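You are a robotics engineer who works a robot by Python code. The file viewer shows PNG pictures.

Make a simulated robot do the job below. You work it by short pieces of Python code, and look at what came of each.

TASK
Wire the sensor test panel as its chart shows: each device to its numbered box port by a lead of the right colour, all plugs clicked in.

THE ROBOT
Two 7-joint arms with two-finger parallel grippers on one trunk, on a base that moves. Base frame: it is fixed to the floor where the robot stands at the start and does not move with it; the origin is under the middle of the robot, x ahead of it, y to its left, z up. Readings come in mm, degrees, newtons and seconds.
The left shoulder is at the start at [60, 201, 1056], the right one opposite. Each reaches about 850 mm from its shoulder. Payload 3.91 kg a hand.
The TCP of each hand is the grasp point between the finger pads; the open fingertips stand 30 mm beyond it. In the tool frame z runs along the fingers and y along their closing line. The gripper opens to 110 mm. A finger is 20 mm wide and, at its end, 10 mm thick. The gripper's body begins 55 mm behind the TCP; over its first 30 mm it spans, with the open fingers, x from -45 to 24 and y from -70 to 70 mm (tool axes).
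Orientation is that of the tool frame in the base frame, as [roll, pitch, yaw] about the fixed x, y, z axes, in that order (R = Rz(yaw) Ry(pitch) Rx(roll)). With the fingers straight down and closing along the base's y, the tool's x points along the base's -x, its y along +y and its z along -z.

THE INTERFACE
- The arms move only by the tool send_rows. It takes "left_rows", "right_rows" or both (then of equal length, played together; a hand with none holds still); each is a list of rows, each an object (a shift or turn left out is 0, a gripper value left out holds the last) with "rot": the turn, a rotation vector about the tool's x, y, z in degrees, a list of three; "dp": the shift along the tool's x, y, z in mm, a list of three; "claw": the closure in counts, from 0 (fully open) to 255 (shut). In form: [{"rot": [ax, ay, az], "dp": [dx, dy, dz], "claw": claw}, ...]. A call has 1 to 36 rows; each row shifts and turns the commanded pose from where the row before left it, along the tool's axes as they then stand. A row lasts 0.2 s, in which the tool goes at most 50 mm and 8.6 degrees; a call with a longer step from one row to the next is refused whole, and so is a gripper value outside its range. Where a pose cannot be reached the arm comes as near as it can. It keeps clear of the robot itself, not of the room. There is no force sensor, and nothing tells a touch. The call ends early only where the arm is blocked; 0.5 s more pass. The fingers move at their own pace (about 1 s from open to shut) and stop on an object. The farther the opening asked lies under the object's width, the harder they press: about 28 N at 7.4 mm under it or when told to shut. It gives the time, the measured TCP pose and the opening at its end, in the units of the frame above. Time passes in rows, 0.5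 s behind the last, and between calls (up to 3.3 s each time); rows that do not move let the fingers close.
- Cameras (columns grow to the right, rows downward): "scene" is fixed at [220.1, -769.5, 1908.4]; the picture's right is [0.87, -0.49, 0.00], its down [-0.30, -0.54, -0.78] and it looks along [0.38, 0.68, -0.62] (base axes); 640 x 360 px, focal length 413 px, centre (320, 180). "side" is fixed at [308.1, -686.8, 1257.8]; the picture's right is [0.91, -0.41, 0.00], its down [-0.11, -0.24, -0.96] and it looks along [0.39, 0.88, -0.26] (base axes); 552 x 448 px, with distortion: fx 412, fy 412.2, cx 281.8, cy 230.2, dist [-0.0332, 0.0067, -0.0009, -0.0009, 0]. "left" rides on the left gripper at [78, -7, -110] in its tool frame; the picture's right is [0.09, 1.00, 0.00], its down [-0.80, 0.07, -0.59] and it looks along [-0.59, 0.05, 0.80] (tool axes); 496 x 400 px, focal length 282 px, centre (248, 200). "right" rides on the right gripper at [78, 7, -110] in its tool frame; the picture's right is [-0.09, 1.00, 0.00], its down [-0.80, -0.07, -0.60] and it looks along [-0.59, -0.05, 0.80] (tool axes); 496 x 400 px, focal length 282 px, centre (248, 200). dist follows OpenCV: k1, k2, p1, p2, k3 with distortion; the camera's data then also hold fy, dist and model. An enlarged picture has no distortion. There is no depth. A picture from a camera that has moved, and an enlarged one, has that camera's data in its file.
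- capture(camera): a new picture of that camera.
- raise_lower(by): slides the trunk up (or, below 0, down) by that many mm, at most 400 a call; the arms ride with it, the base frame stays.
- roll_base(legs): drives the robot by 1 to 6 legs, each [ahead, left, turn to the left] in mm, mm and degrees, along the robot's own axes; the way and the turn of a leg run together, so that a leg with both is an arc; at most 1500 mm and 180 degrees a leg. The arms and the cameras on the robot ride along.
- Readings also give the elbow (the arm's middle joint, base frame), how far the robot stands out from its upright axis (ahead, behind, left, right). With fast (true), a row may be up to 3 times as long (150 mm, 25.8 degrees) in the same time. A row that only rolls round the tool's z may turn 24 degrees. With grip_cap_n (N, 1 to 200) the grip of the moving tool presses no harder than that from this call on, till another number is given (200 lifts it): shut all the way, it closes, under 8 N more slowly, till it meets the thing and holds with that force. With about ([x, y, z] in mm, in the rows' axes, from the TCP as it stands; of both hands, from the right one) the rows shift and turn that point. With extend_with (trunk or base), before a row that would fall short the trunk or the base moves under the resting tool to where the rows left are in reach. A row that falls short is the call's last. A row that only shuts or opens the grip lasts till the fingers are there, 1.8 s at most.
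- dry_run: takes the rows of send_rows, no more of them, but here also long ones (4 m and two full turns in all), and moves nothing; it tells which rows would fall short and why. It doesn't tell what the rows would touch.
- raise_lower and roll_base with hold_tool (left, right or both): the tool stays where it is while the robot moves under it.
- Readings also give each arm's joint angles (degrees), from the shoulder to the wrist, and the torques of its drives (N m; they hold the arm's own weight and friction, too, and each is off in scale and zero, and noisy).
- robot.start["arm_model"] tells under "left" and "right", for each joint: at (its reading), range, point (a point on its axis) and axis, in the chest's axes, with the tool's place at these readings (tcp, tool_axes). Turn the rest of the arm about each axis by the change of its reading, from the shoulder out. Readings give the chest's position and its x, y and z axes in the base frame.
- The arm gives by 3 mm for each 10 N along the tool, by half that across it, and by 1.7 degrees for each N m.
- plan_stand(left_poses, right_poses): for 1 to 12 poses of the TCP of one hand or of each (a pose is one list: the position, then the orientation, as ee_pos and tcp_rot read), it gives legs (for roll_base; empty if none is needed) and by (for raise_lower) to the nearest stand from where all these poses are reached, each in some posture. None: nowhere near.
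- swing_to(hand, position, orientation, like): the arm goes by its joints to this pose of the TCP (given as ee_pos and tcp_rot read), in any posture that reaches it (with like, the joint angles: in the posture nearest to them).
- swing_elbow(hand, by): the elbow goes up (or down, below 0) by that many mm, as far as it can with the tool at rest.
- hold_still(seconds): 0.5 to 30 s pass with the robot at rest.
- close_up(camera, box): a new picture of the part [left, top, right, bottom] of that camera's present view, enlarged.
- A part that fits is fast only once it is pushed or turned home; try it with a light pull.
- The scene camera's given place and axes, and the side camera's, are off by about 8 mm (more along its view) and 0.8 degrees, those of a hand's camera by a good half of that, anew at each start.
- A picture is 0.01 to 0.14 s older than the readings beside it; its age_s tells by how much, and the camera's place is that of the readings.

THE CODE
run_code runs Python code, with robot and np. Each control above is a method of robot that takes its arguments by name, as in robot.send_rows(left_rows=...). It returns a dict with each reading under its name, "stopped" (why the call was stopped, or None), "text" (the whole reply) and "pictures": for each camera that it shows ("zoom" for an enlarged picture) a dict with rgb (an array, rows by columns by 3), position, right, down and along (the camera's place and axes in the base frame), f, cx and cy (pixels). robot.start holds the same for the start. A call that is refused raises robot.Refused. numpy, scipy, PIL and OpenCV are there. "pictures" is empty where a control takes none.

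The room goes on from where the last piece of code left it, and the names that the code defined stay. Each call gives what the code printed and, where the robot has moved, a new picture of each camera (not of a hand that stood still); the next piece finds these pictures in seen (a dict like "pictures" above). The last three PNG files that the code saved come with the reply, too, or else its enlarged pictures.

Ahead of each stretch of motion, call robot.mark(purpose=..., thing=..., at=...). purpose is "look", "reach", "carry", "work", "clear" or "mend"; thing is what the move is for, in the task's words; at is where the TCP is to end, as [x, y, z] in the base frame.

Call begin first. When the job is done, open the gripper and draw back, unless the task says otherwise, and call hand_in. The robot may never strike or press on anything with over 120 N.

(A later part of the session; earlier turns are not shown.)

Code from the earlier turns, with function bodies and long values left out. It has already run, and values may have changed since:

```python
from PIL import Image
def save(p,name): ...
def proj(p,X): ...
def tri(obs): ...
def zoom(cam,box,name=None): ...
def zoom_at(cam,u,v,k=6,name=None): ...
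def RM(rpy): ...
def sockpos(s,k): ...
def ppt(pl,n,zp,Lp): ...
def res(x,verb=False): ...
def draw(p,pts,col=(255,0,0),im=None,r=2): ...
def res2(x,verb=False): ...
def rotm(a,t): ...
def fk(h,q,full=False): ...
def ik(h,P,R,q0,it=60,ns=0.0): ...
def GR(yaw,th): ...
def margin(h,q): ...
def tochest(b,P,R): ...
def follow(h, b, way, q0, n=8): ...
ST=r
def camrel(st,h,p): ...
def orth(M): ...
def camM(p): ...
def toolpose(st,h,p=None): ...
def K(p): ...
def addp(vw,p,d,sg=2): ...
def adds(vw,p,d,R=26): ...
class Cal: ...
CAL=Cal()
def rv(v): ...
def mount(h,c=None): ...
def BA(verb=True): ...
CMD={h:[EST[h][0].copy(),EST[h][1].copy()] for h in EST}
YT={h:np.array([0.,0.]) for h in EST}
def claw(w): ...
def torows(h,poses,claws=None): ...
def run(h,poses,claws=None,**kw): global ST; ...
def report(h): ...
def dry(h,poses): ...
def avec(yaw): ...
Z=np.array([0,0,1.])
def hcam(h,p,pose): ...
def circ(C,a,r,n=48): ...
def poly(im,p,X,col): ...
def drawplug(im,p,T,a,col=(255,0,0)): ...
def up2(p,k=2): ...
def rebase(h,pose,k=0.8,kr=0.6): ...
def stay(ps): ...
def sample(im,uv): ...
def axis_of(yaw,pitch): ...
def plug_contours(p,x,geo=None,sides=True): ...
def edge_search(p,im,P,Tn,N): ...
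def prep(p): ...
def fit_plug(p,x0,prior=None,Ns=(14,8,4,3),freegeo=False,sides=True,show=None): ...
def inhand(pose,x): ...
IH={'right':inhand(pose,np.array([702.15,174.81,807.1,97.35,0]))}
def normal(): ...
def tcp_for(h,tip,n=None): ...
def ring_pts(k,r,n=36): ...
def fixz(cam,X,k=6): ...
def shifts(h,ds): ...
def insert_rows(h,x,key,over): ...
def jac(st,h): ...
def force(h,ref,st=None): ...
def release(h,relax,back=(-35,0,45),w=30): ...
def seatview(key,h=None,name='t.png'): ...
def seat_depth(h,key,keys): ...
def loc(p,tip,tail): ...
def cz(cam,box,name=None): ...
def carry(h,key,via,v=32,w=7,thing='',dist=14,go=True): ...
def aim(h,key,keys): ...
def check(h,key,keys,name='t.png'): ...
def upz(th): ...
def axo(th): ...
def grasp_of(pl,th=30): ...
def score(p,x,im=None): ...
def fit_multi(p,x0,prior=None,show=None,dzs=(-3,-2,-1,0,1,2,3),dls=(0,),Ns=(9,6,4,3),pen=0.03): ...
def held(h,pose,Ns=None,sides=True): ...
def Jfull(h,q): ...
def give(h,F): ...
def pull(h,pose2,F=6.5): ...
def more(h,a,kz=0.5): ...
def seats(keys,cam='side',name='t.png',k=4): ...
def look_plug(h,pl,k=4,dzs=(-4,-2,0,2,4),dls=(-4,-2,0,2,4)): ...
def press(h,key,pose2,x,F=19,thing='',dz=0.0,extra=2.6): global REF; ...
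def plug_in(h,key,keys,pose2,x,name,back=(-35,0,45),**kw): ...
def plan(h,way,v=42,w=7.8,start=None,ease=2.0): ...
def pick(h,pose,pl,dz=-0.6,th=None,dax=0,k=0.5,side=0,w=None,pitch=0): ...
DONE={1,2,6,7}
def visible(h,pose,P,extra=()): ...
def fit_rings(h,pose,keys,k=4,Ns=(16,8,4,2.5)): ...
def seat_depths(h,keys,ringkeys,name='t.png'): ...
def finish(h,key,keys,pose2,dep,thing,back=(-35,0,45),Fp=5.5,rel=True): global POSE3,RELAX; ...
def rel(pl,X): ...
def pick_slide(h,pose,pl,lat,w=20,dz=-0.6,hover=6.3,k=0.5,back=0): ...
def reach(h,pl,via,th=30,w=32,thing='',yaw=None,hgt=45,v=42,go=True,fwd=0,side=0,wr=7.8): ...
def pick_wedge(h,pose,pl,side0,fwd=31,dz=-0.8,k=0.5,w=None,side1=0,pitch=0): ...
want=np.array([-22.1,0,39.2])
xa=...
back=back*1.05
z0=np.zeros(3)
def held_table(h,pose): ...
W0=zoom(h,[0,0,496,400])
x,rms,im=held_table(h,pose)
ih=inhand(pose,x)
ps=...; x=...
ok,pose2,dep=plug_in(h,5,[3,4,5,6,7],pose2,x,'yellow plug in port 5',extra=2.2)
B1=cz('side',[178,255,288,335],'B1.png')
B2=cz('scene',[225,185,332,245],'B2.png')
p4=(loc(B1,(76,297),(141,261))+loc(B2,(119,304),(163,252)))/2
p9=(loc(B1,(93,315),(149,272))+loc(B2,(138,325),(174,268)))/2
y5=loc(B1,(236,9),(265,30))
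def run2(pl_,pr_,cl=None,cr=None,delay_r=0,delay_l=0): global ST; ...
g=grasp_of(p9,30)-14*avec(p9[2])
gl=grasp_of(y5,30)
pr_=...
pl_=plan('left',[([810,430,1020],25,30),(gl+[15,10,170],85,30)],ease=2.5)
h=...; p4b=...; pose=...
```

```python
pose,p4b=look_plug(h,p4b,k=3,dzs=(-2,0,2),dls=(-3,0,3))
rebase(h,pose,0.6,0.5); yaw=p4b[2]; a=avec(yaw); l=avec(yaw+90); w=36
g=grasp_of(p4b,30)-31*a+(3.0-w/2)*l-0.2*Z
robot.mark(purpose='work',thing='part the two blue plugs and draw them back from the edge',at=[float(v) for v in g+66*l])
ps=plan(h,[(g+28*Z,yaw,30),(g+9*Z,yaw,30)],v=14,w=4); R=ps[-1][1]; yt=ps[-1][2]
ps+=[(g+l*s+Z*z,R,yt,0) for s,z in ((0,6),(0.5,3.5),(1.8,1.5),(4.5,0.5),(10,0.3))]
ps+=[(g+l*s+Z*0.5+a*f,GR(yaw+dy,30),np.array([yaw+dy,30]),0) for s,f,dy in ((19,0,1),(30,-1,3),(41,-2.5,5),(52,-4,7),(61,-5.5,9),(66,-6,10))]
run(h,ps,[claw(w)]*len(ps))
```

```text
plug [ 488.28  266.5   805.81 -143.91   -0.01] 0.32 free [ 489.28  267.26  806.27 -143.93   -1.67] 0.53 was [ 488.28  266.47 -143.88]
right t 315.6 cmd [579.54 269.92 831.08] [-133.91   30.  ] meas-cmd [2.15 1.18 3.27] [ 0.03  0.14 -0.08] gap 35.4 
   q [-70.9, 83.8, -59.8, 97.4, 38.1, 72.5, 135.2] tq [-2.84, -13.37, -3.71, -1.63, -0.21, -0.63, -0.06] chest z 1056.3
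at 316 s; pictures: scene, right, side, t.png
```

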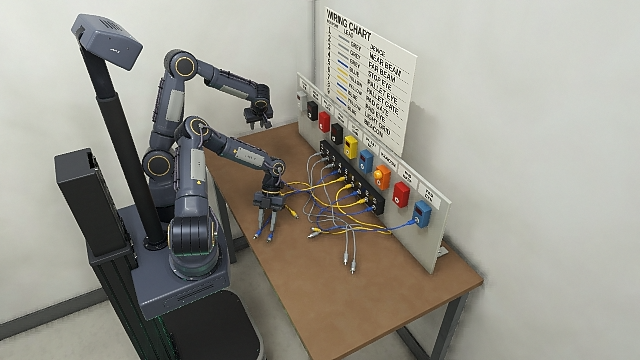

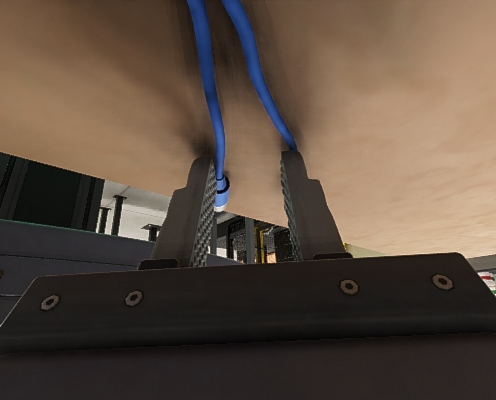

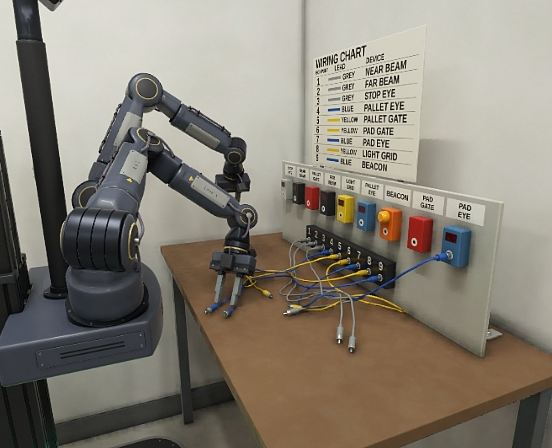

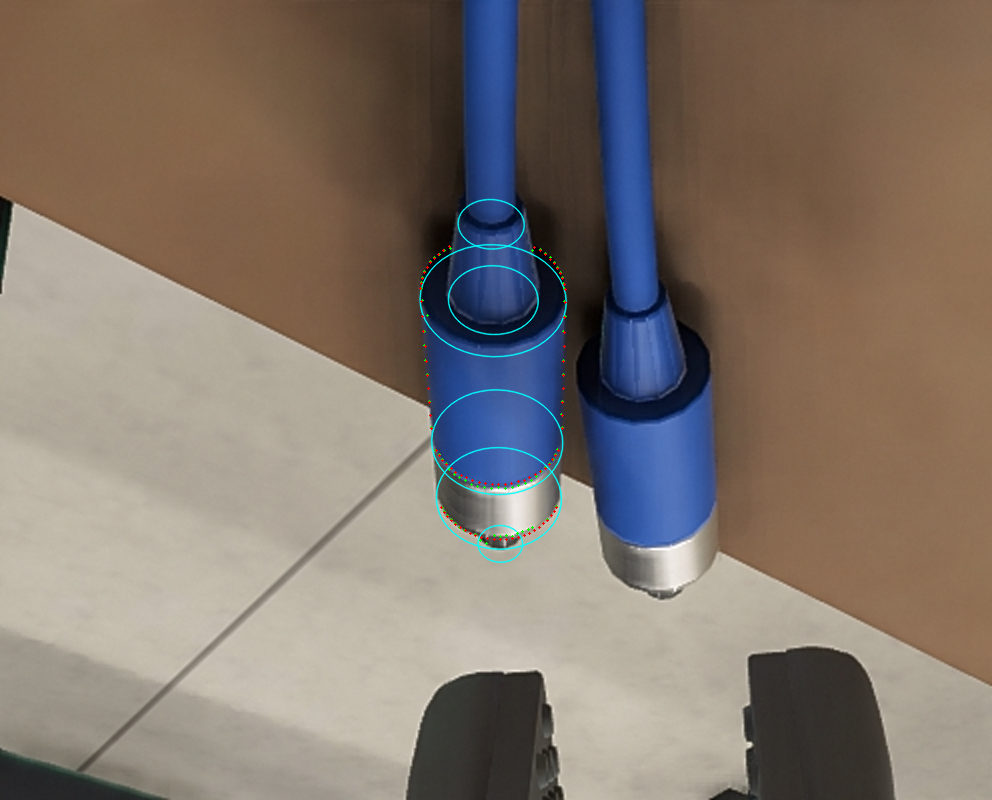

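```python
B1=cz('side',[185,270,277,345],'B1.png'); B2=cz('scene',[225,205,332,265],'B2.png')
pose=toolpose(ST,h,zoom(h,[0,0,496,400])); B3=hcam(h,zoom(h,[182,155,265,222],'B3.png'),pose)
```

```text
at 316 s; pictures: B1.png, B2.png, B3.png
```

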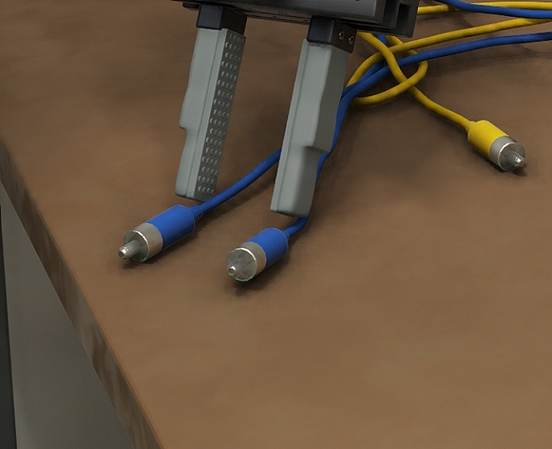

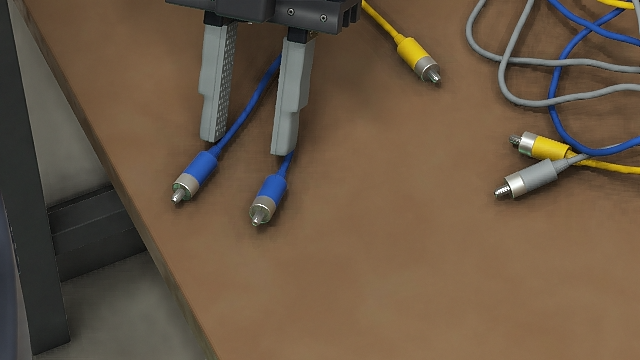

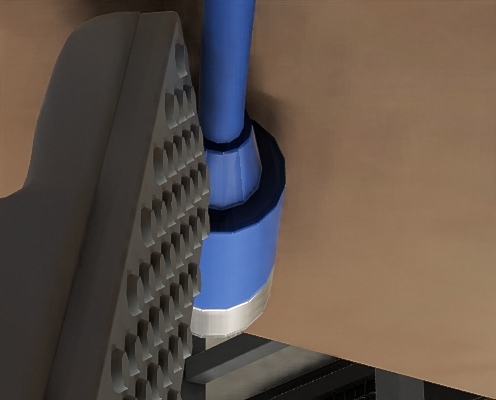

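```python
p4=(loc(B1,(123,253),(201,209))+loc(B2,(174,201),(218,148)))/2
c=CMD[h][0]; y0=YT[h][0]
pose,p4b=reach(h,p4,[(c+[0,0,13],y0,30)],th=30,w=27,hgt=26,v=18,thing='blue lead of port 4, free plug')
```

```text
loc [515.9 240. ] -145.4 len 50.1
loc [515.03 238.94] -144.9 len 49.4
6 every row is in reach
right t 317.3 cmd [547.27 261.62 856.78] [-145.14   30.  ] meas-cmd [ 1.74 -0.3   0.6 ] [-0.13 -0.01 -0.05] gap 27.0 
   q [-73.9, 80.0, -62.6, 104.8, 41.1, 75.2, 140.2] tq [-2.86, -13.35, -3.96, -1.8, -0.39, 0.36, -0.05] chest z 1055.8
plug [ 518.25  233.75  807.1  -141.07    0.  ] 0.21 free [ 518.7   234.16  807.01 -141.13   -0.7 ] 0.28 was [ 515.46  239.47 -145.14]
at 317 s; pictures: scene, right, side, t.png
```

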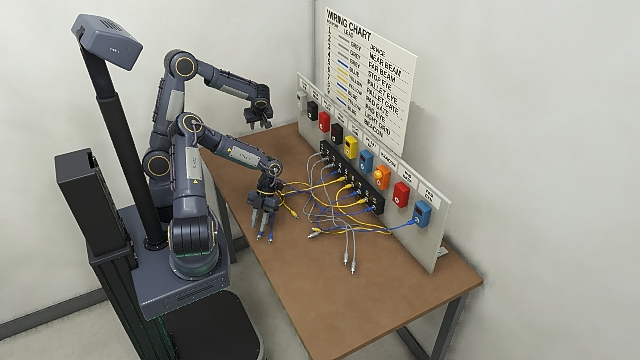

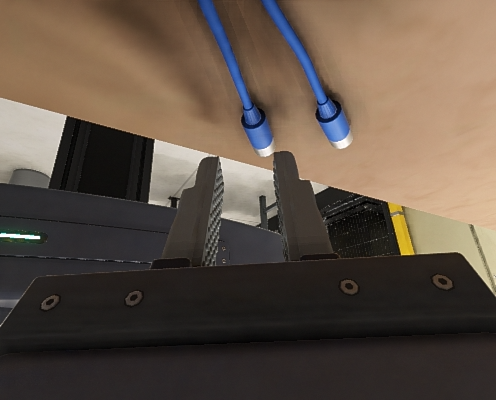

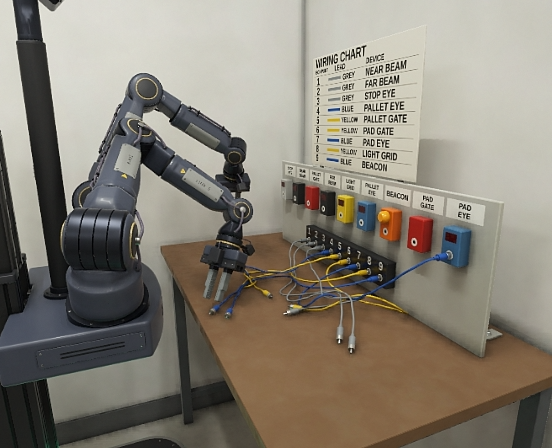

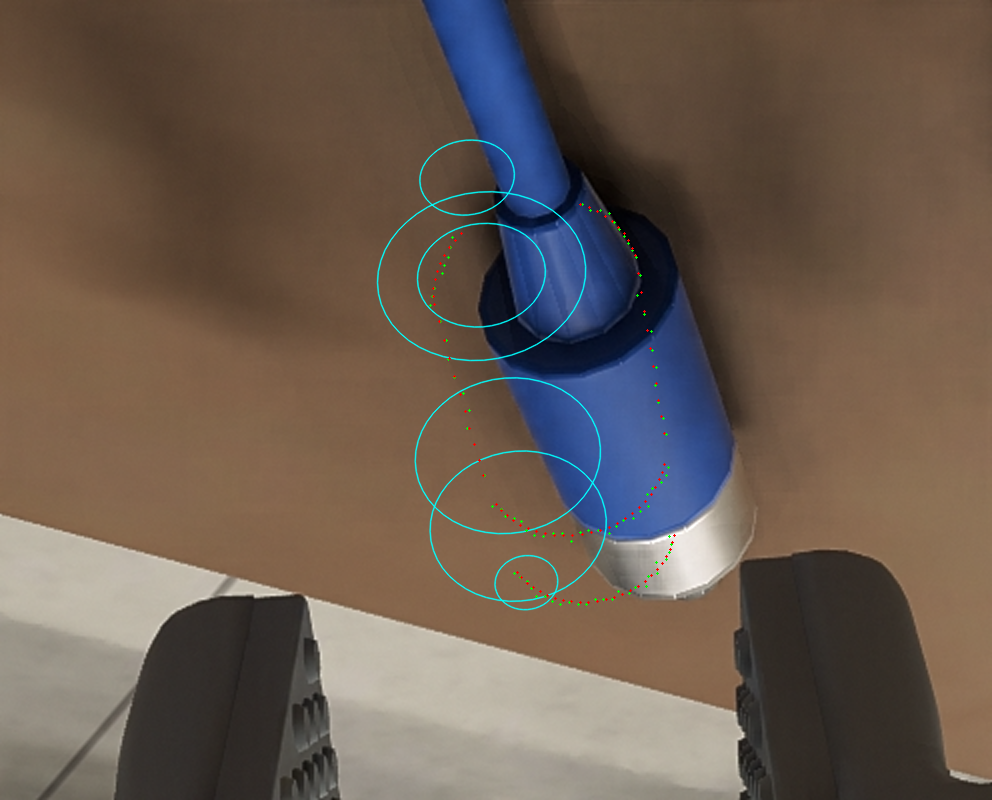

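```python
def look_plug(h,pl,k=4,dzs=(-4,-2,0,2,4),dls=(-4,-2,0,2,4),name='t.png'):
    W0=zoom(h,[0,0,496,400]); pose=toolpose(ST,h,W0); full=hcam(h,W0,pose); T=np.array([pl[0],pl[1],CAL.ZP])
    W=zoom_at(h,*proj(full,T-25*avec(pl[2])),k); p=hcam(h,W,pose); im=up2(p)['rgb']; drawplug(im,up2(p),T,avec(pl[2]),(0,255,255))
    x,rms=fit_multi(p,[*T,pl[2],0],prior=lambda y:[(y[2]-CAL.ZP)/0.3,y[4]/1.0],show=im,dzs=dzs,dls=dls,Ns=(12,6,3))
    global SC,XF; SC=score(p,x); XF=x
    print('plug',x,round(rms,2),'score',round(SC,1),'was',pl); Image.fromarray(im).save(name)
    return pose,np.array([x[0],x[1],x[3]])
p4c=np.r_[p4[:2]+12*avec(p4[2]+90)[:2],p4[2]+8]
pose,p4b=look_plug(h,p4c)
```

```text
plug [ 521.75  227.06  806.71 -134.01   -0.08] 0.45 score 18.0 was [ 522.32  229.62 -137.14]
at 317 s; pictures: t.png
```

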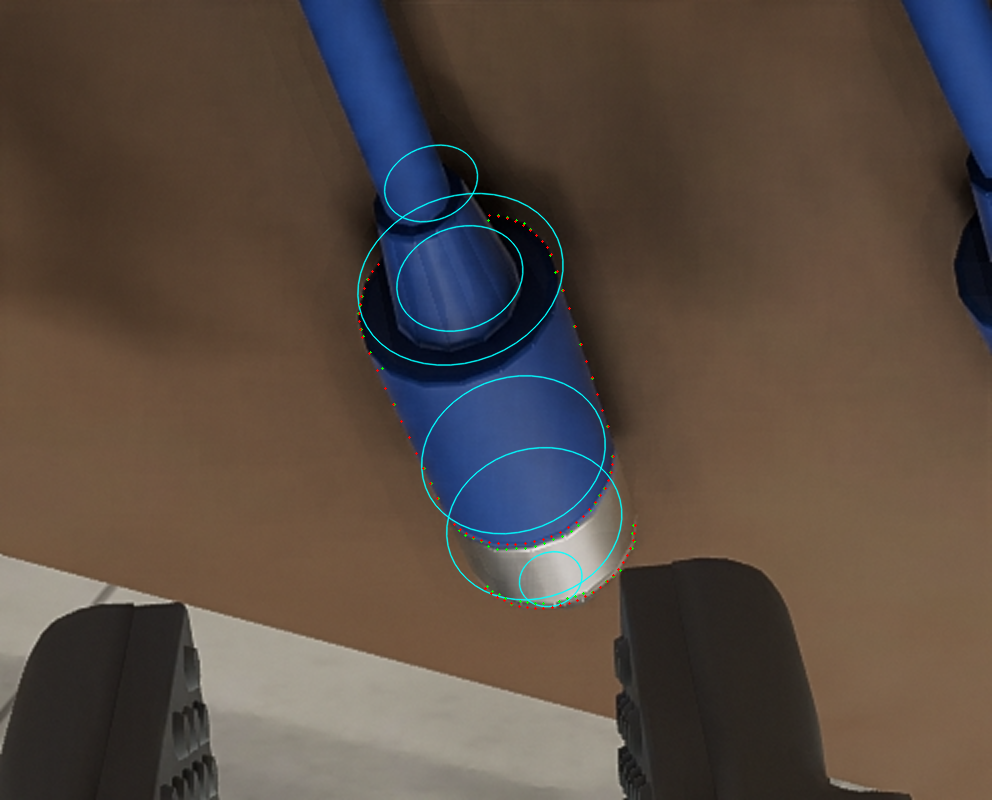

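```python
def pick(h,pose,pl,dz=-1.0,th=None,dax=0,k=0.5,side=0,w=None,pitch=0,table=True,up=18):
    rebase(h,pose,k,0.5); th=YT[h][1] if th is None else th
    yaw=pl[2]+360*round((YT[h][0]-pl[2])/360)
    g=grasp_of(pl,th)+dz*Z-dax*avec(pl[2])
    IH[h]=inhand((g,GR(yaw,th)),np.array([pl[0],pl[1],CAL.ZP,pl[2],pitch])); g=g+side*avec(pl[2]+90)
    ps=plan(h,[(g+[0,0,up],yaw,th),(g,yaw,th)],v=16,w=5); ps+=[ps[-1]]
    r=run(h,ps,[None if w is None else claw(w)]*(len(ps)-1)+[255])
    W0=zoom(h,[0,0,496,400]); pose=toolpose(ST,h,W0); x,rms,im=held(h,pose); ih=inhand(pose,x)
    print('held',x,round(rms,2),ih,'planned',IH[h]); Image.fromarray(im[::2,::2]).save('held.png')
    ok=11.5<ST[h+'_finger_gap']<14.5 and np.linalg.norm(ih[0]-IH[h][0])<4.5 and rms<0.9 and np.degrees(np.arccos(ih[1]@IH[h][1]))<5
    if ok: IH[h]=ih
    return ok
ok=pick(h,pose,p4b,dz=-1.2,up=17)
if ok:
    c=CMD[h][0]; y0=YT[h][0]
    ps=carry(h,'F',[(c+[2,0,42],y0+4,30),([610,220,985],-88,30),([725,200,1050],-35,30),([825,204,1040],-6,30)],v=32,w=7.5,thing='blue lead of port 4, plug to PALLET EYE')
    pose2,x=aim(h,'F',['E','F','G']); B1=cz('side',[190,195,410,345],'B1.png')
```

```text
right t 319.4 cmd [548.68 254.94 829.58] [-134.01   30.  ] meas-cmd [0.29 0.79 1.81] [-0.01  0.24 -0.21] gap 12.7 
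   q [-74.2, 82.4, -59.0, 105.4, 39.6, 68.6, 133.3] tq [-2.85, -14.42, -4.14, -1.37, -0.41, 0.33, 0.03] chest z 1055.8
held [ 522.7   229.05  807.35 -134.33   -1.55] 0.61 (array([-20.1 ,   0.02,  38.71]), array([-0.85, -0.  ,  0.53])) planned (array([-22.33,  -0.  ,  38.85]), array([-0.87, -0.  ,  0.5 ]))
24 every row is in reach
right t 324.6 cmd [ 891.18  204.99 1022.7 ] [-0.52 31.68] meas-cmd [ 2.57 -2.85  0.73] [ 0.16  0.15 -0.27] gap 12.7 
   q [-35.6, 47.2, -34.0, 74.9, -3.0, 36.0, 14.2] tq [-5.96, -15.29, -0.29, -6.05, -0.13, -0.68, 0.0] chest z 1055.2
rings: d [ 0.01  0.05  0.02 -1.52  0.57  0.64] med res px 0.28 n {'E': 36, 'F': 11, 'G': 36}
tip depth -11.38 lat [-0.03 -2.67  0.59] yaw,pitch [-1.61  0.85] rms 0.49 
  inhand [-21.09  -0.41  39.87] was [-20.1    0.02  38.71] pose-cmd [ 1.25 -2.14  0.92]
at 326 s; pictures: scene, right, side, held.png, t.png, B1.png
```

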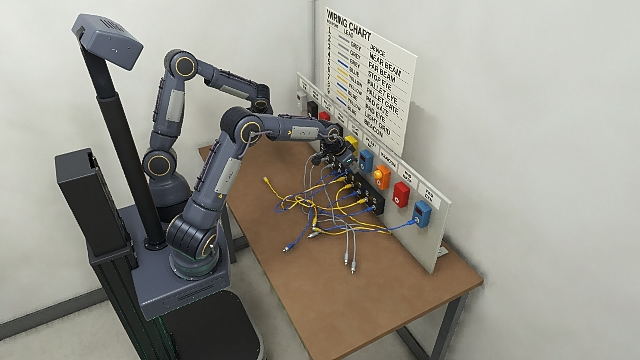

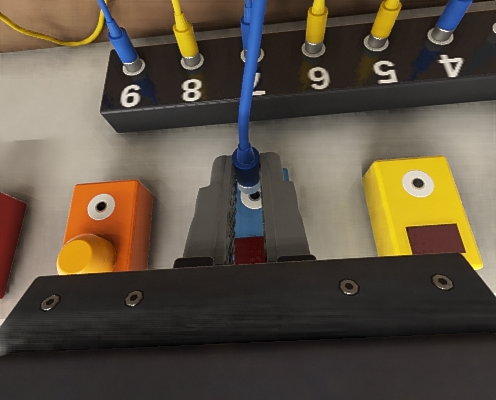

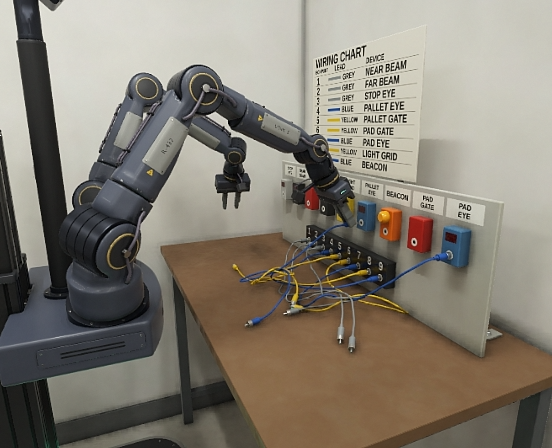

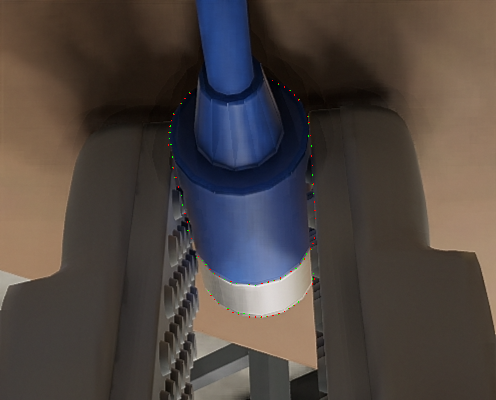

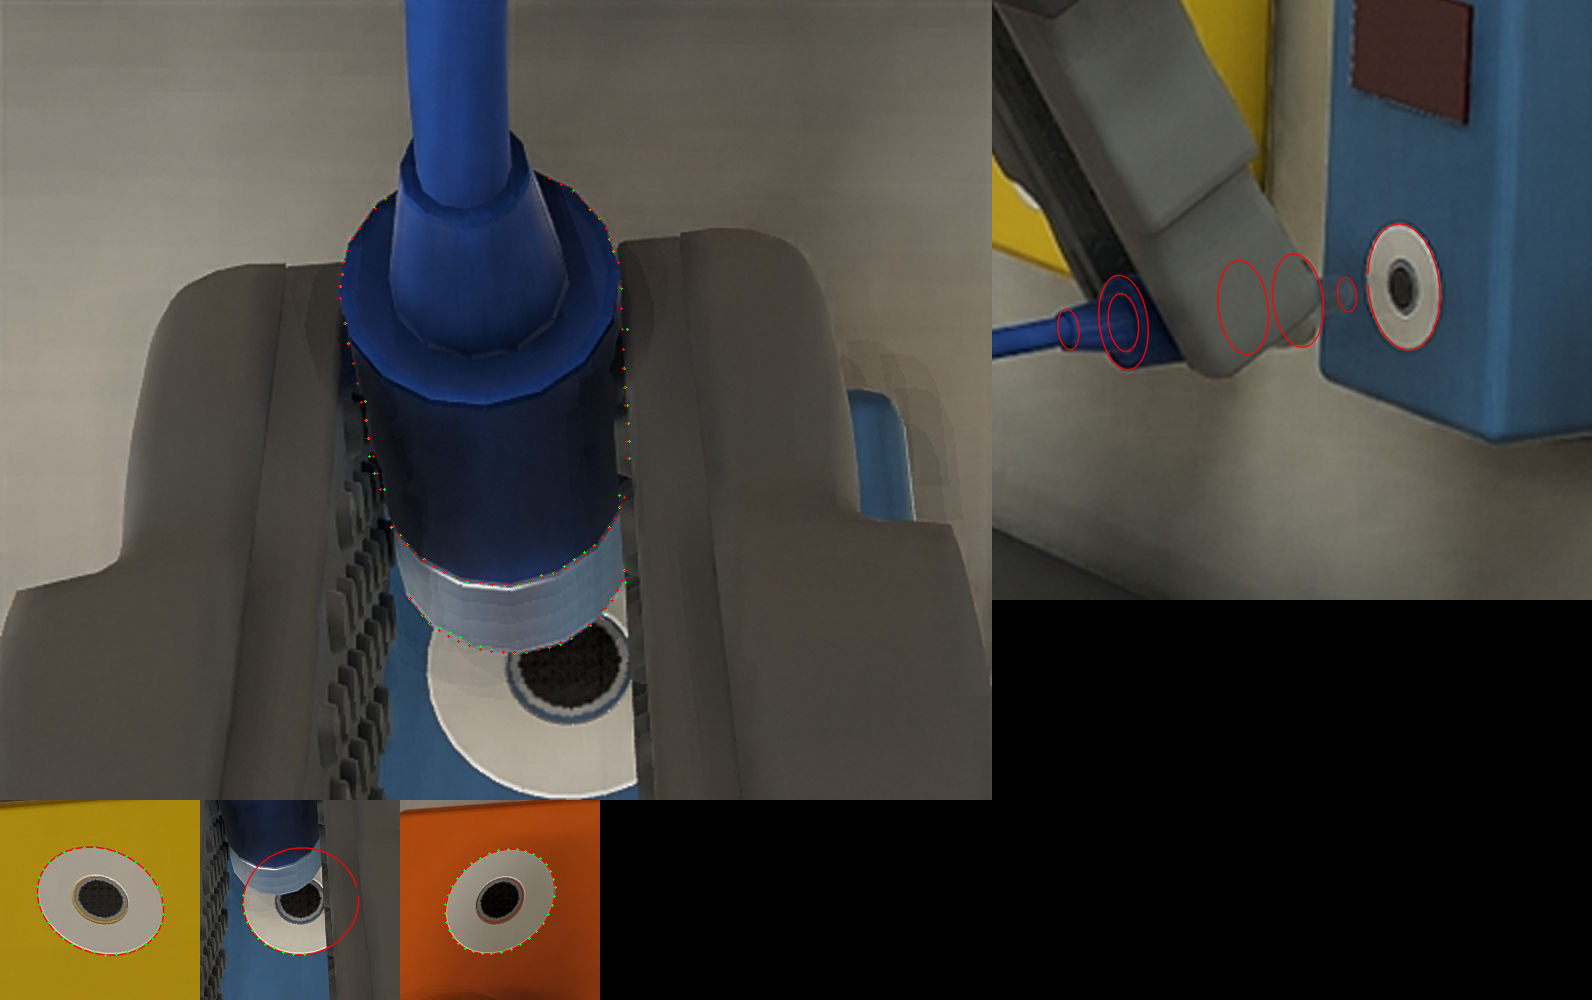

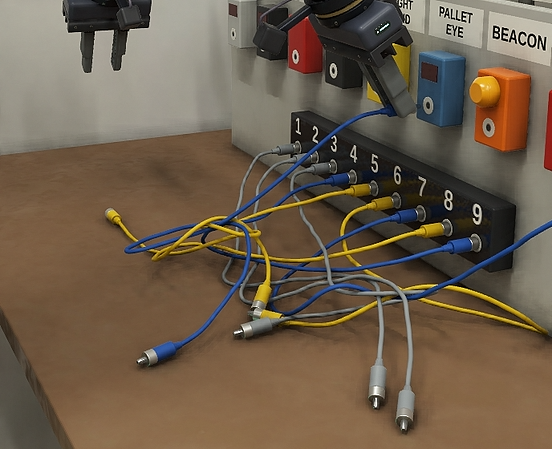

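```python
B1=cz('side',[232,245,332,325],'B1.png'); B2=cz('scene',[255,172,362,232],'B2.png')
```

```text
at 326 s; pictures: B1.png, B2.png
```

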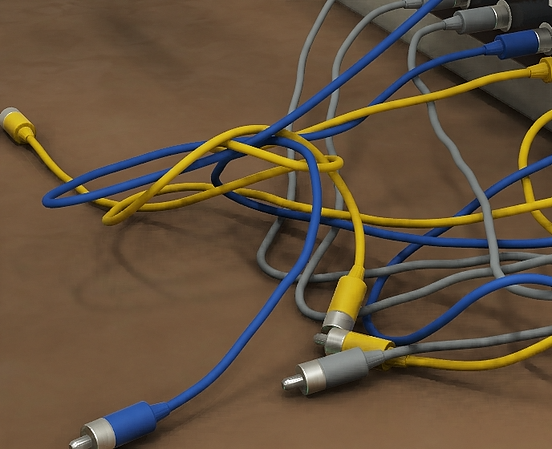

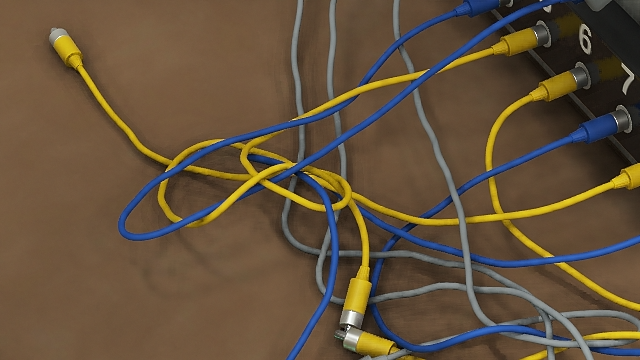

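```python
pose2,x=aim(h,'F',['E','F','G'])
ok,pose2,dep=plug_in(h,'F',['E','F','G'],pose2,x,'blue plug in the PALLET EYE',extra=2.2)
if ok: DONE.add('F')
B1=cz('side',[225,245,375,365],'B1.png'); B2=cz('scene',[250,170,400,280],'B2.png')
```

```text
rings: d [ 0.01  0.05  0.06 -1.6   0.63  0.8 ] med res px 0.28 n {'E': 36, 'F': 10, 'G': 36}
tip depth -11.45 lat [-0.03 -2.55  0.76] yaw,pitch [-1.57  0.91] rms 0.48 
  inhand [-21.17  -0.41  39.97] was [-20.1    0.02  38.71] pose-cmd [ 1.05 -2.04  1.13]
give [6.36 0.61 4.75]
right t 327.8 cmd [ 920.97  205.91 1028.06] [-0.52 31.68] meas-cmd [-5.68 -0.55 -3.39] [-0.04  1.82  0.03] gap 12.6 
   q [-32.0, 51.0, -31.9, 66.2, -1.9, 41.7, 12.7] tq [-6.16, -17.98, -1.8, -13.72, -0.55, -4.66, 0.03] chest z 1055.6
rings: d [-0.    0.07 -0.01 -1.29  0.18 -0.23] med res px 0.28 n {'E': 36, 'F': 6, 'G': 36}
depth if centred 8.67 | raw 9.02 lat [-0.   -0.03 -0.17] yaw,pitch [-0.87 -0.09] rms 0.47 
  inhand [-21.24  -0.19  39.66] was [-21.17  -0.41  39.97] pose-cmd [-7.43 -0.97 -4.31] force (array([17.53,  0.81,  4.66]), 21.0)
right t 329.6 cmd [ 910.5   204.82 1021.43] [-0.52 31.68] meas-cmd [2.82 0.6  2.33] [ 0.08 -0.66  0.03] gap 12.6 
   q [-33.5, 49.7, -32.9, 70.2, -2.6, 36.9, 13.6] tq [-7.08, -12.68, 0.68, -3.12, 0.21, 0.73, 0.02] chest z 1056.8
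rings: d [-0.02  0.07  0.01 -1.22 -0.17 -0.67] med res px 0.47 n {'E': 36, 'F': 6, 'G': 36}
depth if centred 8.22 | raw 8.71 lat [-0.   -0.02 -0.22] yaw,pitch [-0.87  2.5 ] rms 0.45 
  inhand [-21.26  -0.19  39.56] was [-21.17  -0.41  39.97] pose-cmd [1.75 0.07 0.79] force (array([-5.63,  1.14, -3.15]), -8.0)
DID NOT HOLD
at 330 s; pictures: scene, right, side, t2.png, B1.png, B2.png
```

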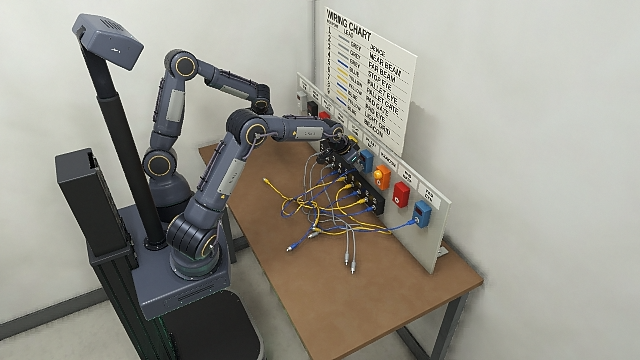

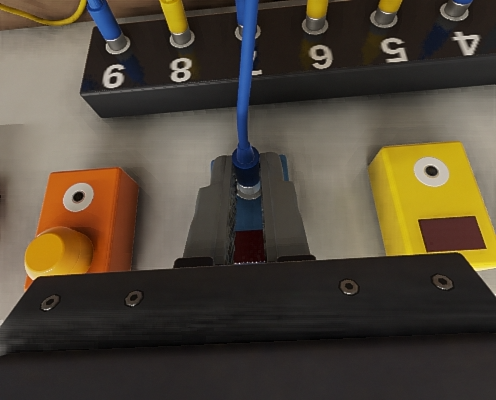

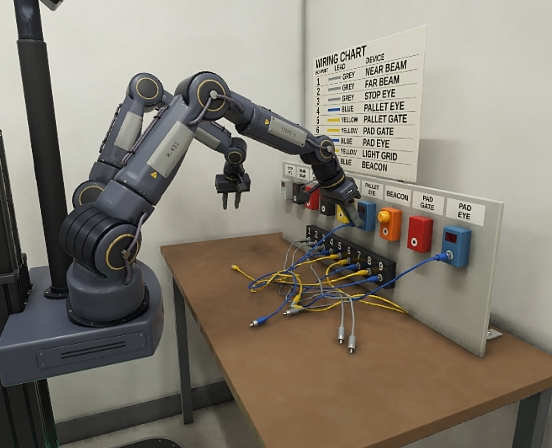

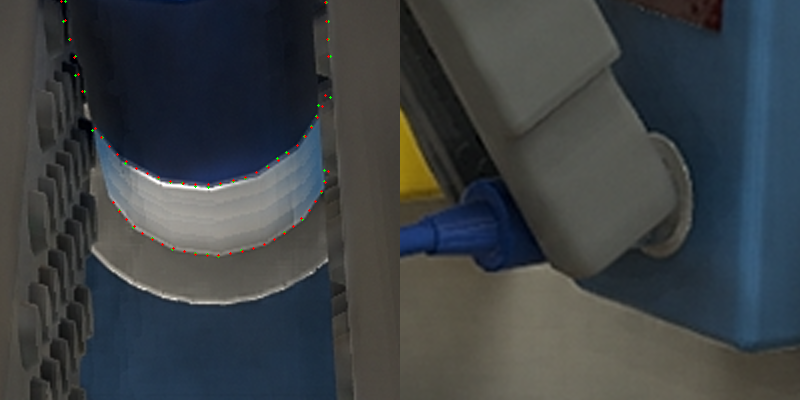

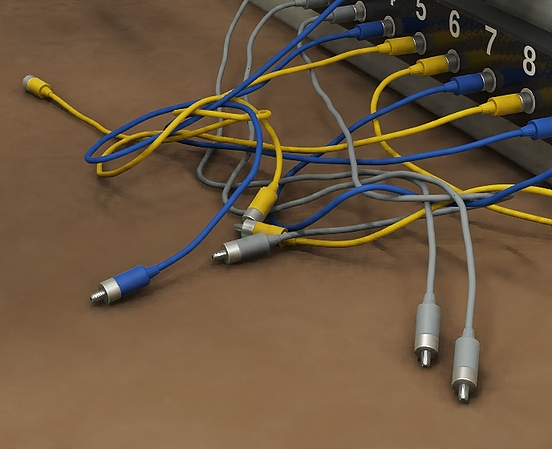

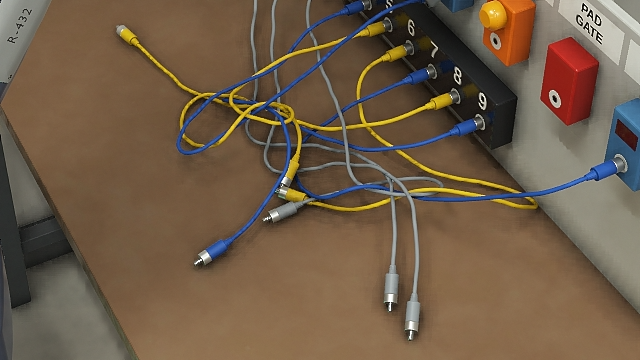

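```python
def repress(h,key,keys,thing,F=16):
    n=normal(); tipv=np.array([-15,0,30.]); e=(POSE3[0]+POSE3[1]@tipv)-(CMD[h][0]+CMD[h][1]@tipv)
    gv=give(h,F*n)+1.2*n; d=e+gv
    run(h,shifts(h,[d*0.3,d*0.65,d*0.9,d])); p2,x,dep=check(h,key,keys,'t1.png')
    e=(p2[0]+p2[1]@tipv)-(CMD[h][0]+CMD[h][1]@tipv)
    robot.mark(purpose='clear',thing=thing,at=[float(a) for a in CMD[h][0]+e+[-35,0,45]])
    b=np.array([-35,0,45.]); e=e*0.92
    run(h,shifts(h,[e*0.5,e,e]+[e+b*s for s in (0.1,0.35,0.7,1.0)]),[None,None,claw(30)]+[None]*4); seat_depths(h,[key],keys,'t3.png')
repress(h,'F',['E','F','G'],'blue plug in the PALLET EYE'); DONE.add('F'); seats(['F','I',4,5,9])
```

```text
right t 330.5 cmd [ 918.86  205.35 1026.52] [-0.52 31.68] meas-cmd [-5.41 -0.23 -2.92] [-0.08  0.86 -0.13] gap 12.6 
   q [-32.6, 50.6, -32.3, 67.7, -2.3, 39.9, 13.2] tq [-5.91, -15.72, -0.51, -9.99, -0.13, -2.68, -0.06] chest z 1055.5
rings: d [-0.    0.07  0.03 -0.65 -0.12  0.3 ] med res px 0.37 n {'E': 36, 'F': 6, 'G': 36}
depth if centred 8.61 | raw 9.02 lat [ 0.    0.07 -0.19] yaw,pitch [-0.98  1.05] rms 0.46 
  inhand [-21.33  -0.19  39.65] was [-21.17  -0.41  39.97] pose-cmd [-5.8  -0.24 -3.36] force (array([9.41, 1.62, 1.21]), 10.5)
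right t 332.7 cmd [ 878.23  205.06 1067.97] [-0.52 31.68] meas-cmd [-1.7   1.87 -1.55] [ 0.09  0.14 -0.13] gap 30.6 
   q [-39.2, 42.7, -35.2, 75.3, -4.8, 40.8, 15.4] tq [-4.85, -13.13, -0.32, -6.88, -0.09, -0.48, 0.0] chest z 1055.6
rings: d [-0.01  0.04  0.08 -0.79 -0.13  0.34] med res px 0.24 n {'E': 36, 'F': 26, 'G': 36}
socket F depth 8.33 yaw,pitch [-0.88  1.31] rms 0.34
at 333 s; pictures: scene, right, side, t1.png, t3.png, t.png
```

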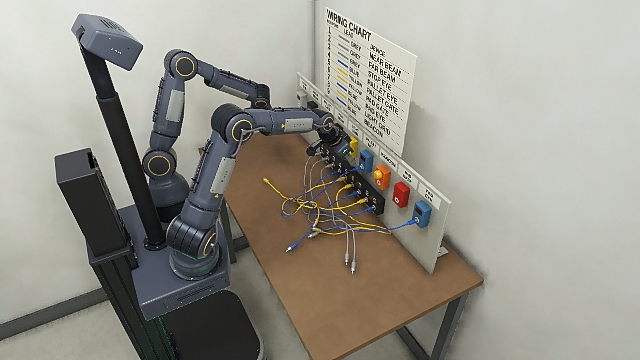

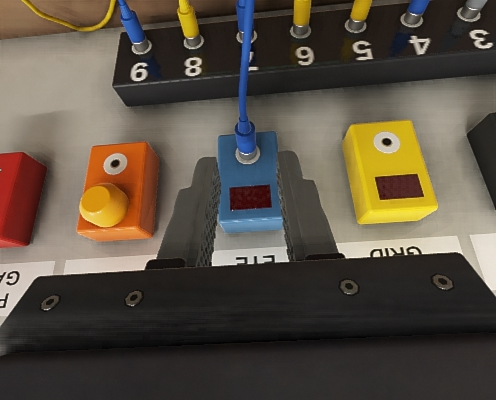

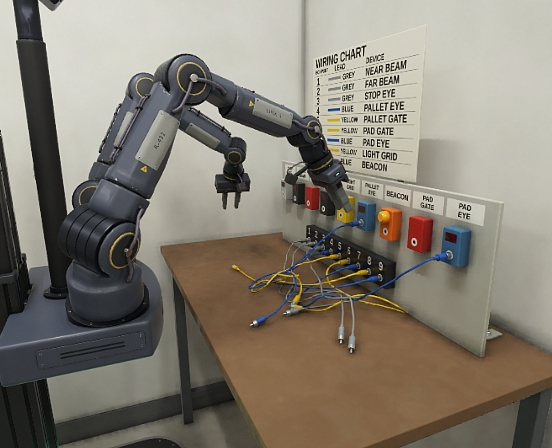

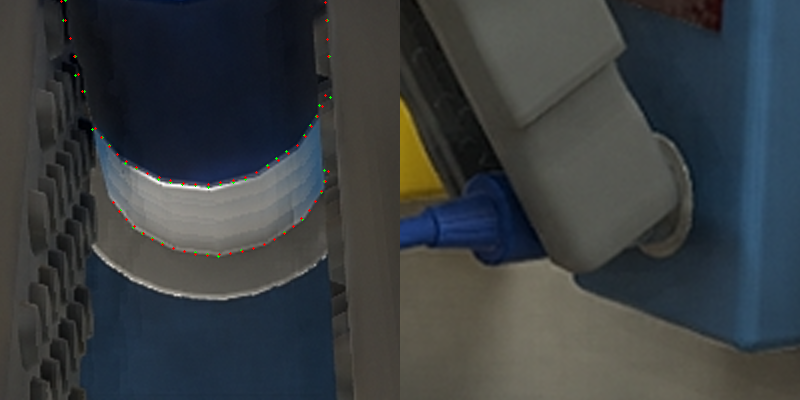

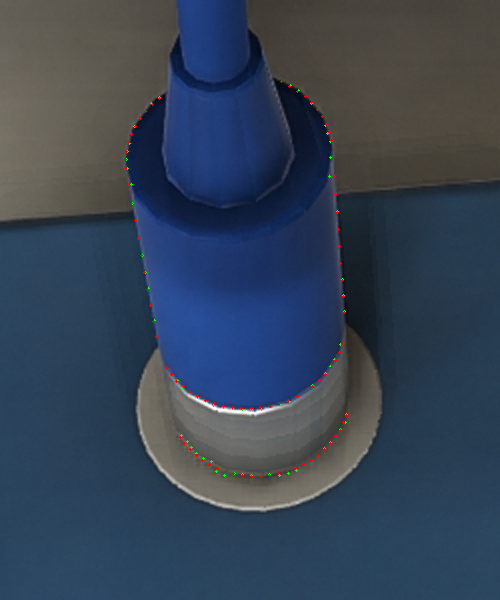

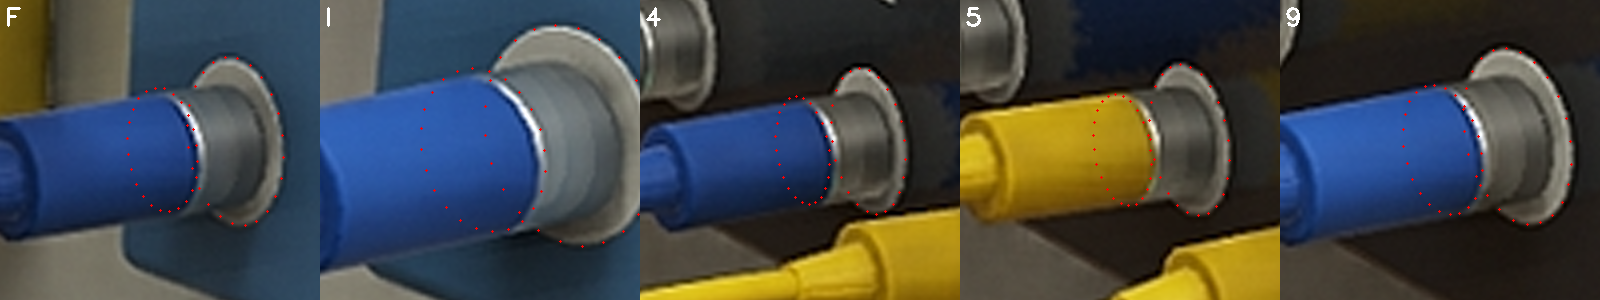

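```python
W0=zoom(h,[0,0,496,400]); pose2,_=fit_rings(h,toolpose(ST,h,W0),['E','F','G'])
K1=hcam(h,zoom(h,[60,140,160,240],'K1.png'),pose2); K2=fixz('side',sockpos(CAL.SP,'G')+[0,0,25]); save(K2,'K2.png'); B1=cz('side',[235,270,327,345],'B1.png')
```

```text
rings: d [-0.01  0.04  0.08 -0.79 -0.12  0.33] med res px 0.22 n {'E': 36, 'F': 23, 'G': 36}
at 333 s; pictures: K1.png, K2.png, B1.png
```

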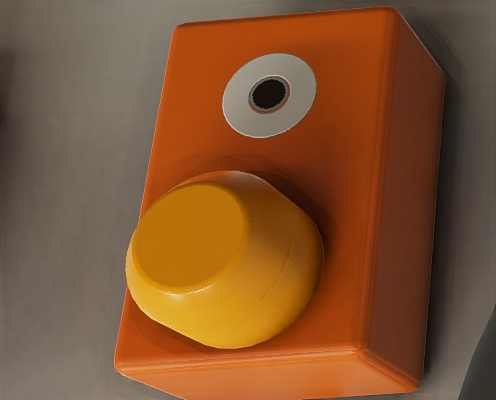

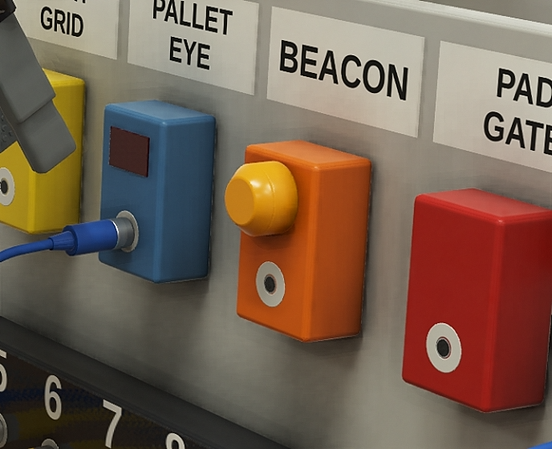

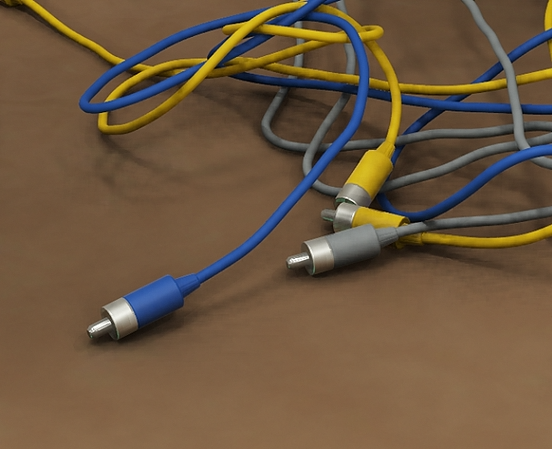

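```python
X,e=tri([(K1,188,235),(K2,240,201)]); S=sockpos(CAL.SP,'G'); print(X-S,e)
n=normal(); q=up2(K1); im=q['rgb'].copy(); q2=up2(K2); im2=q2['rgb'].copy(); hz=(X-S)[2]; dd=-(X-S)@n
for s_,r_ in ((0,16),(10,16),(dd,11)):
    poly(im,q,circ(S+hz*Z-s_*n,n,r_),(0,0,255)); poly(im2,q2,circ(S+hz*Z-s_*n,n,r_),(0,0,255))
Image.fromarray(np.hstack([im,im2[50:850,300:900]])).save('t.png'); B2=cz('scene',[265,205,372,265],'B2.png')
```

```text
[-17.89   0.12  36.92] [0.022599229752606646, 0.022599229752640566]
at 333 s; pictures: t.png, B2.png
```

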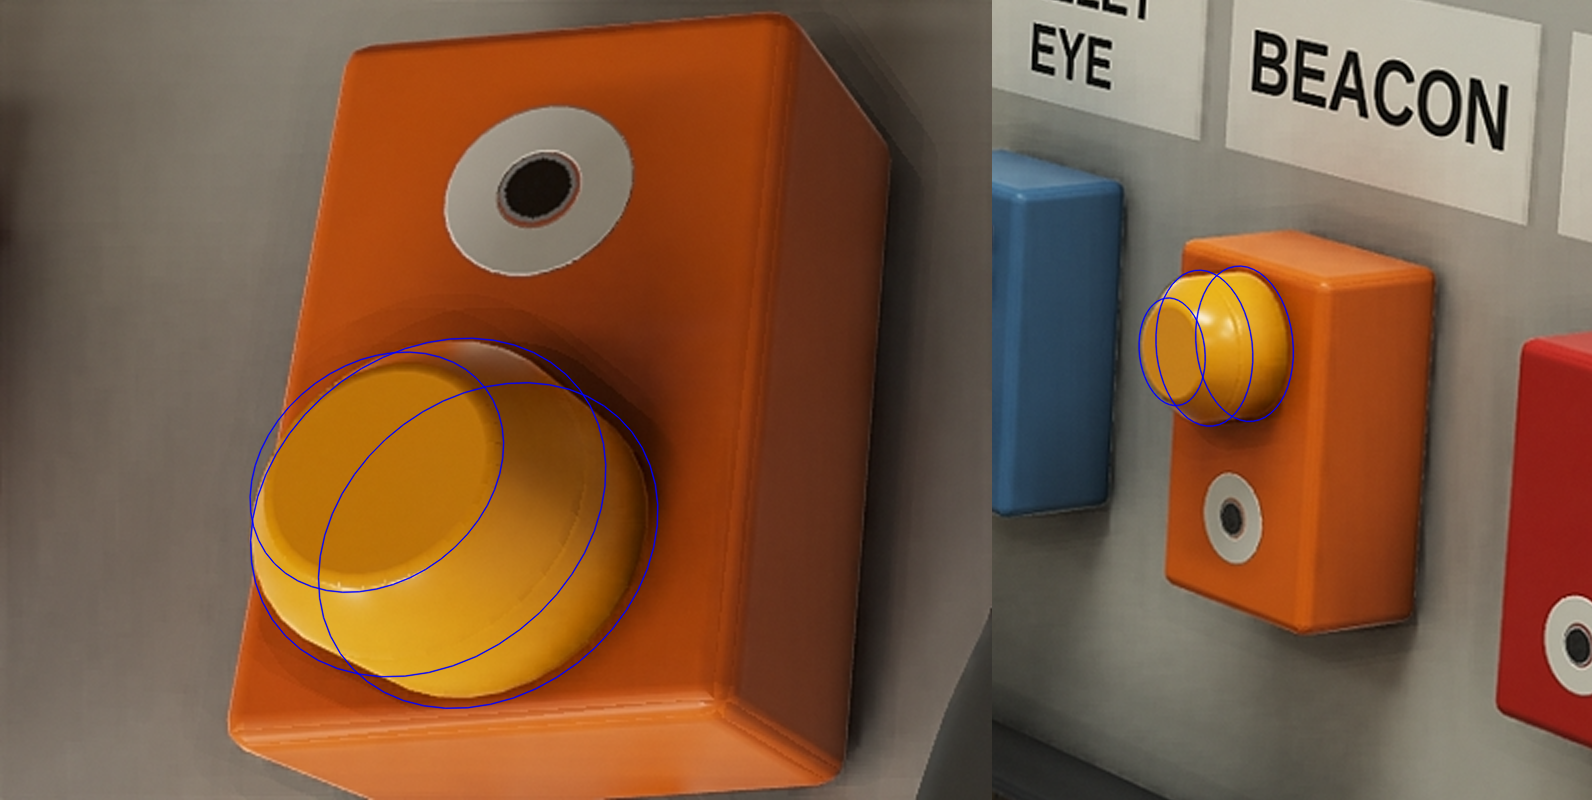

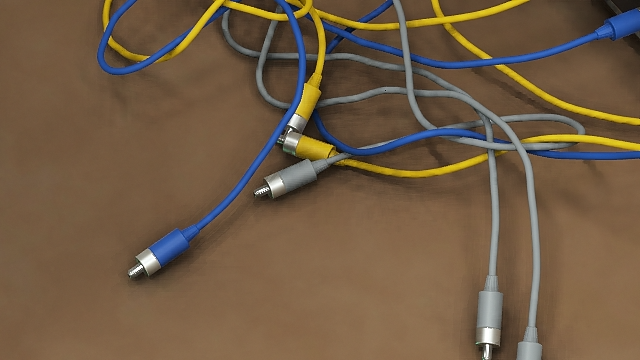

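```python
def loc3(tips,tails):
    T,e1=tri(tips); E,e2=tri(tails); a=T-E; L=np.linalg.norm(a); a/=L; M=(T+E)/2+24.15*a
    x=np.r_[M,np.degrees(np.arctan2(a[1],a[0])),np.degrees(np.arcsin(a[2]))]; print('loc3',x,'len',round(L,1),'miss',np.round(e1+e2,1)); return x
def grasp3(x,thr,dax=0,maxdeep=3.0,floor=800.0):
    R=GR(x[3],thr+x[4]); R0=GR(0,thr)
    for deep in np.arange(maxdeep,-3,-0.1):
        t=R0.T@np.array([axo(thr)+dax,0,-(upz(thr)-deep)]); P=x[:3]-R@t
        if min((P+R@np.array([sx,0,30.]))[2] for sx in(-10,10))>=floor-0.25: break
    return P,R,t,deep
def look3(h,x0,k=4,dzs=(-4,-2,0,2,4),dls=(-3,0,3),name='t.png',sz=3,sp=5):
    W0=zoom(h,[0,0,496,400]); pose=toolpose(ST,h,W0); full=hcam(h,W0,pose); a=axis_of(x0[3],x0[4])
    W=zoom_at(h,*proj(full,x0[:3]-25*a),k); p=hcam(h,W,pose); im=up2(p)['rgb']; drawplug(im,up2(p),x0[:3],a,(0,255,255))
    x,rms=fit_multi(p,x0,prior=lambda y:[(y[2]-x0[2])/sz,(y[4]-x0[4])/sp],show=im,dzs=dzs,dls=dls,Ns=(12,6,3))
    global SC; SC=score(p,x); print('plug',x,round(rms,2),'score',round(SC,1),'was',x0); Image.fromarray(im).save(name); return pose,x
def reach3(h,x,via,thr=30,w=30,thing='',yaw=None,hgt=45,v=42,dax=0,wr=7.8,go=True):
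    P,R,t,deep=grasp3(x,thr,dax); yaw=x[3] if yaw is None else yaw
    ps=plan(h,[(np.array(p,float),y,t_) for p,y,t_ in via]+[(P+hgt*Z,yaw,thr+x[4])],v=v,w=wr,ease=2.5); tx=dry(h,ps); print(len(ps),tx,'deep',round(deep,1))
    if not tx.startswith('every') or not go: return None
    robot.mark(purpose='reach',thing=thing,at=[float(a) for a in P]); run(h,ps,[claw(w)]*len(ps))
    return look3(h,x)
x9=loc3([(B1,90,334),(B2,130,275)],[(B1,196,280),(B2,197,228)])
rebase(h,toolpose(ST,h),0.3,0.5); P=grasp3(x9,38,1.5)[0]; yw=x9[3] if x9[3]<0 else x9[3]-360
pose,x9b=reach3(h,x9,[([760,160,1085],-45,30),([655,120,1030],-115,28),(P+[5,0,115],yw+14,38+x9[4])],thr=38,dax=1.5,yaw=yw,thing='blue lead of port 9, free plug')
```

```text
loc3 [ 593.22  131.31  804.66 -174.02  -13.33] len 48.2 miss [0. 0. 0. 0.]
25 every row is in reach deep 3.0
right t 338.1 cmd [630.31 135.19 878.54] [-174.02   24.67] meas-cmd [0.95 2.39 0.49] [ 0.26  0.18 -0.13] gap 30.6 
   q [-49.9, 73.0, -72.6, 99.9, 41.8, 76.6, 143.6] tq [-4.98, -13.52, -4.36, -2.24, -0.18, 0.29, -0.04] chest z 1056.1
plug [ 592.3   129.69  805.07 -173.7   -13.36] 0.28 score 18.2 was [ 593.22  131.31  804.66 -174.02  -13.33]
at 338 s; pictures: scene, right, side, t.png
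```

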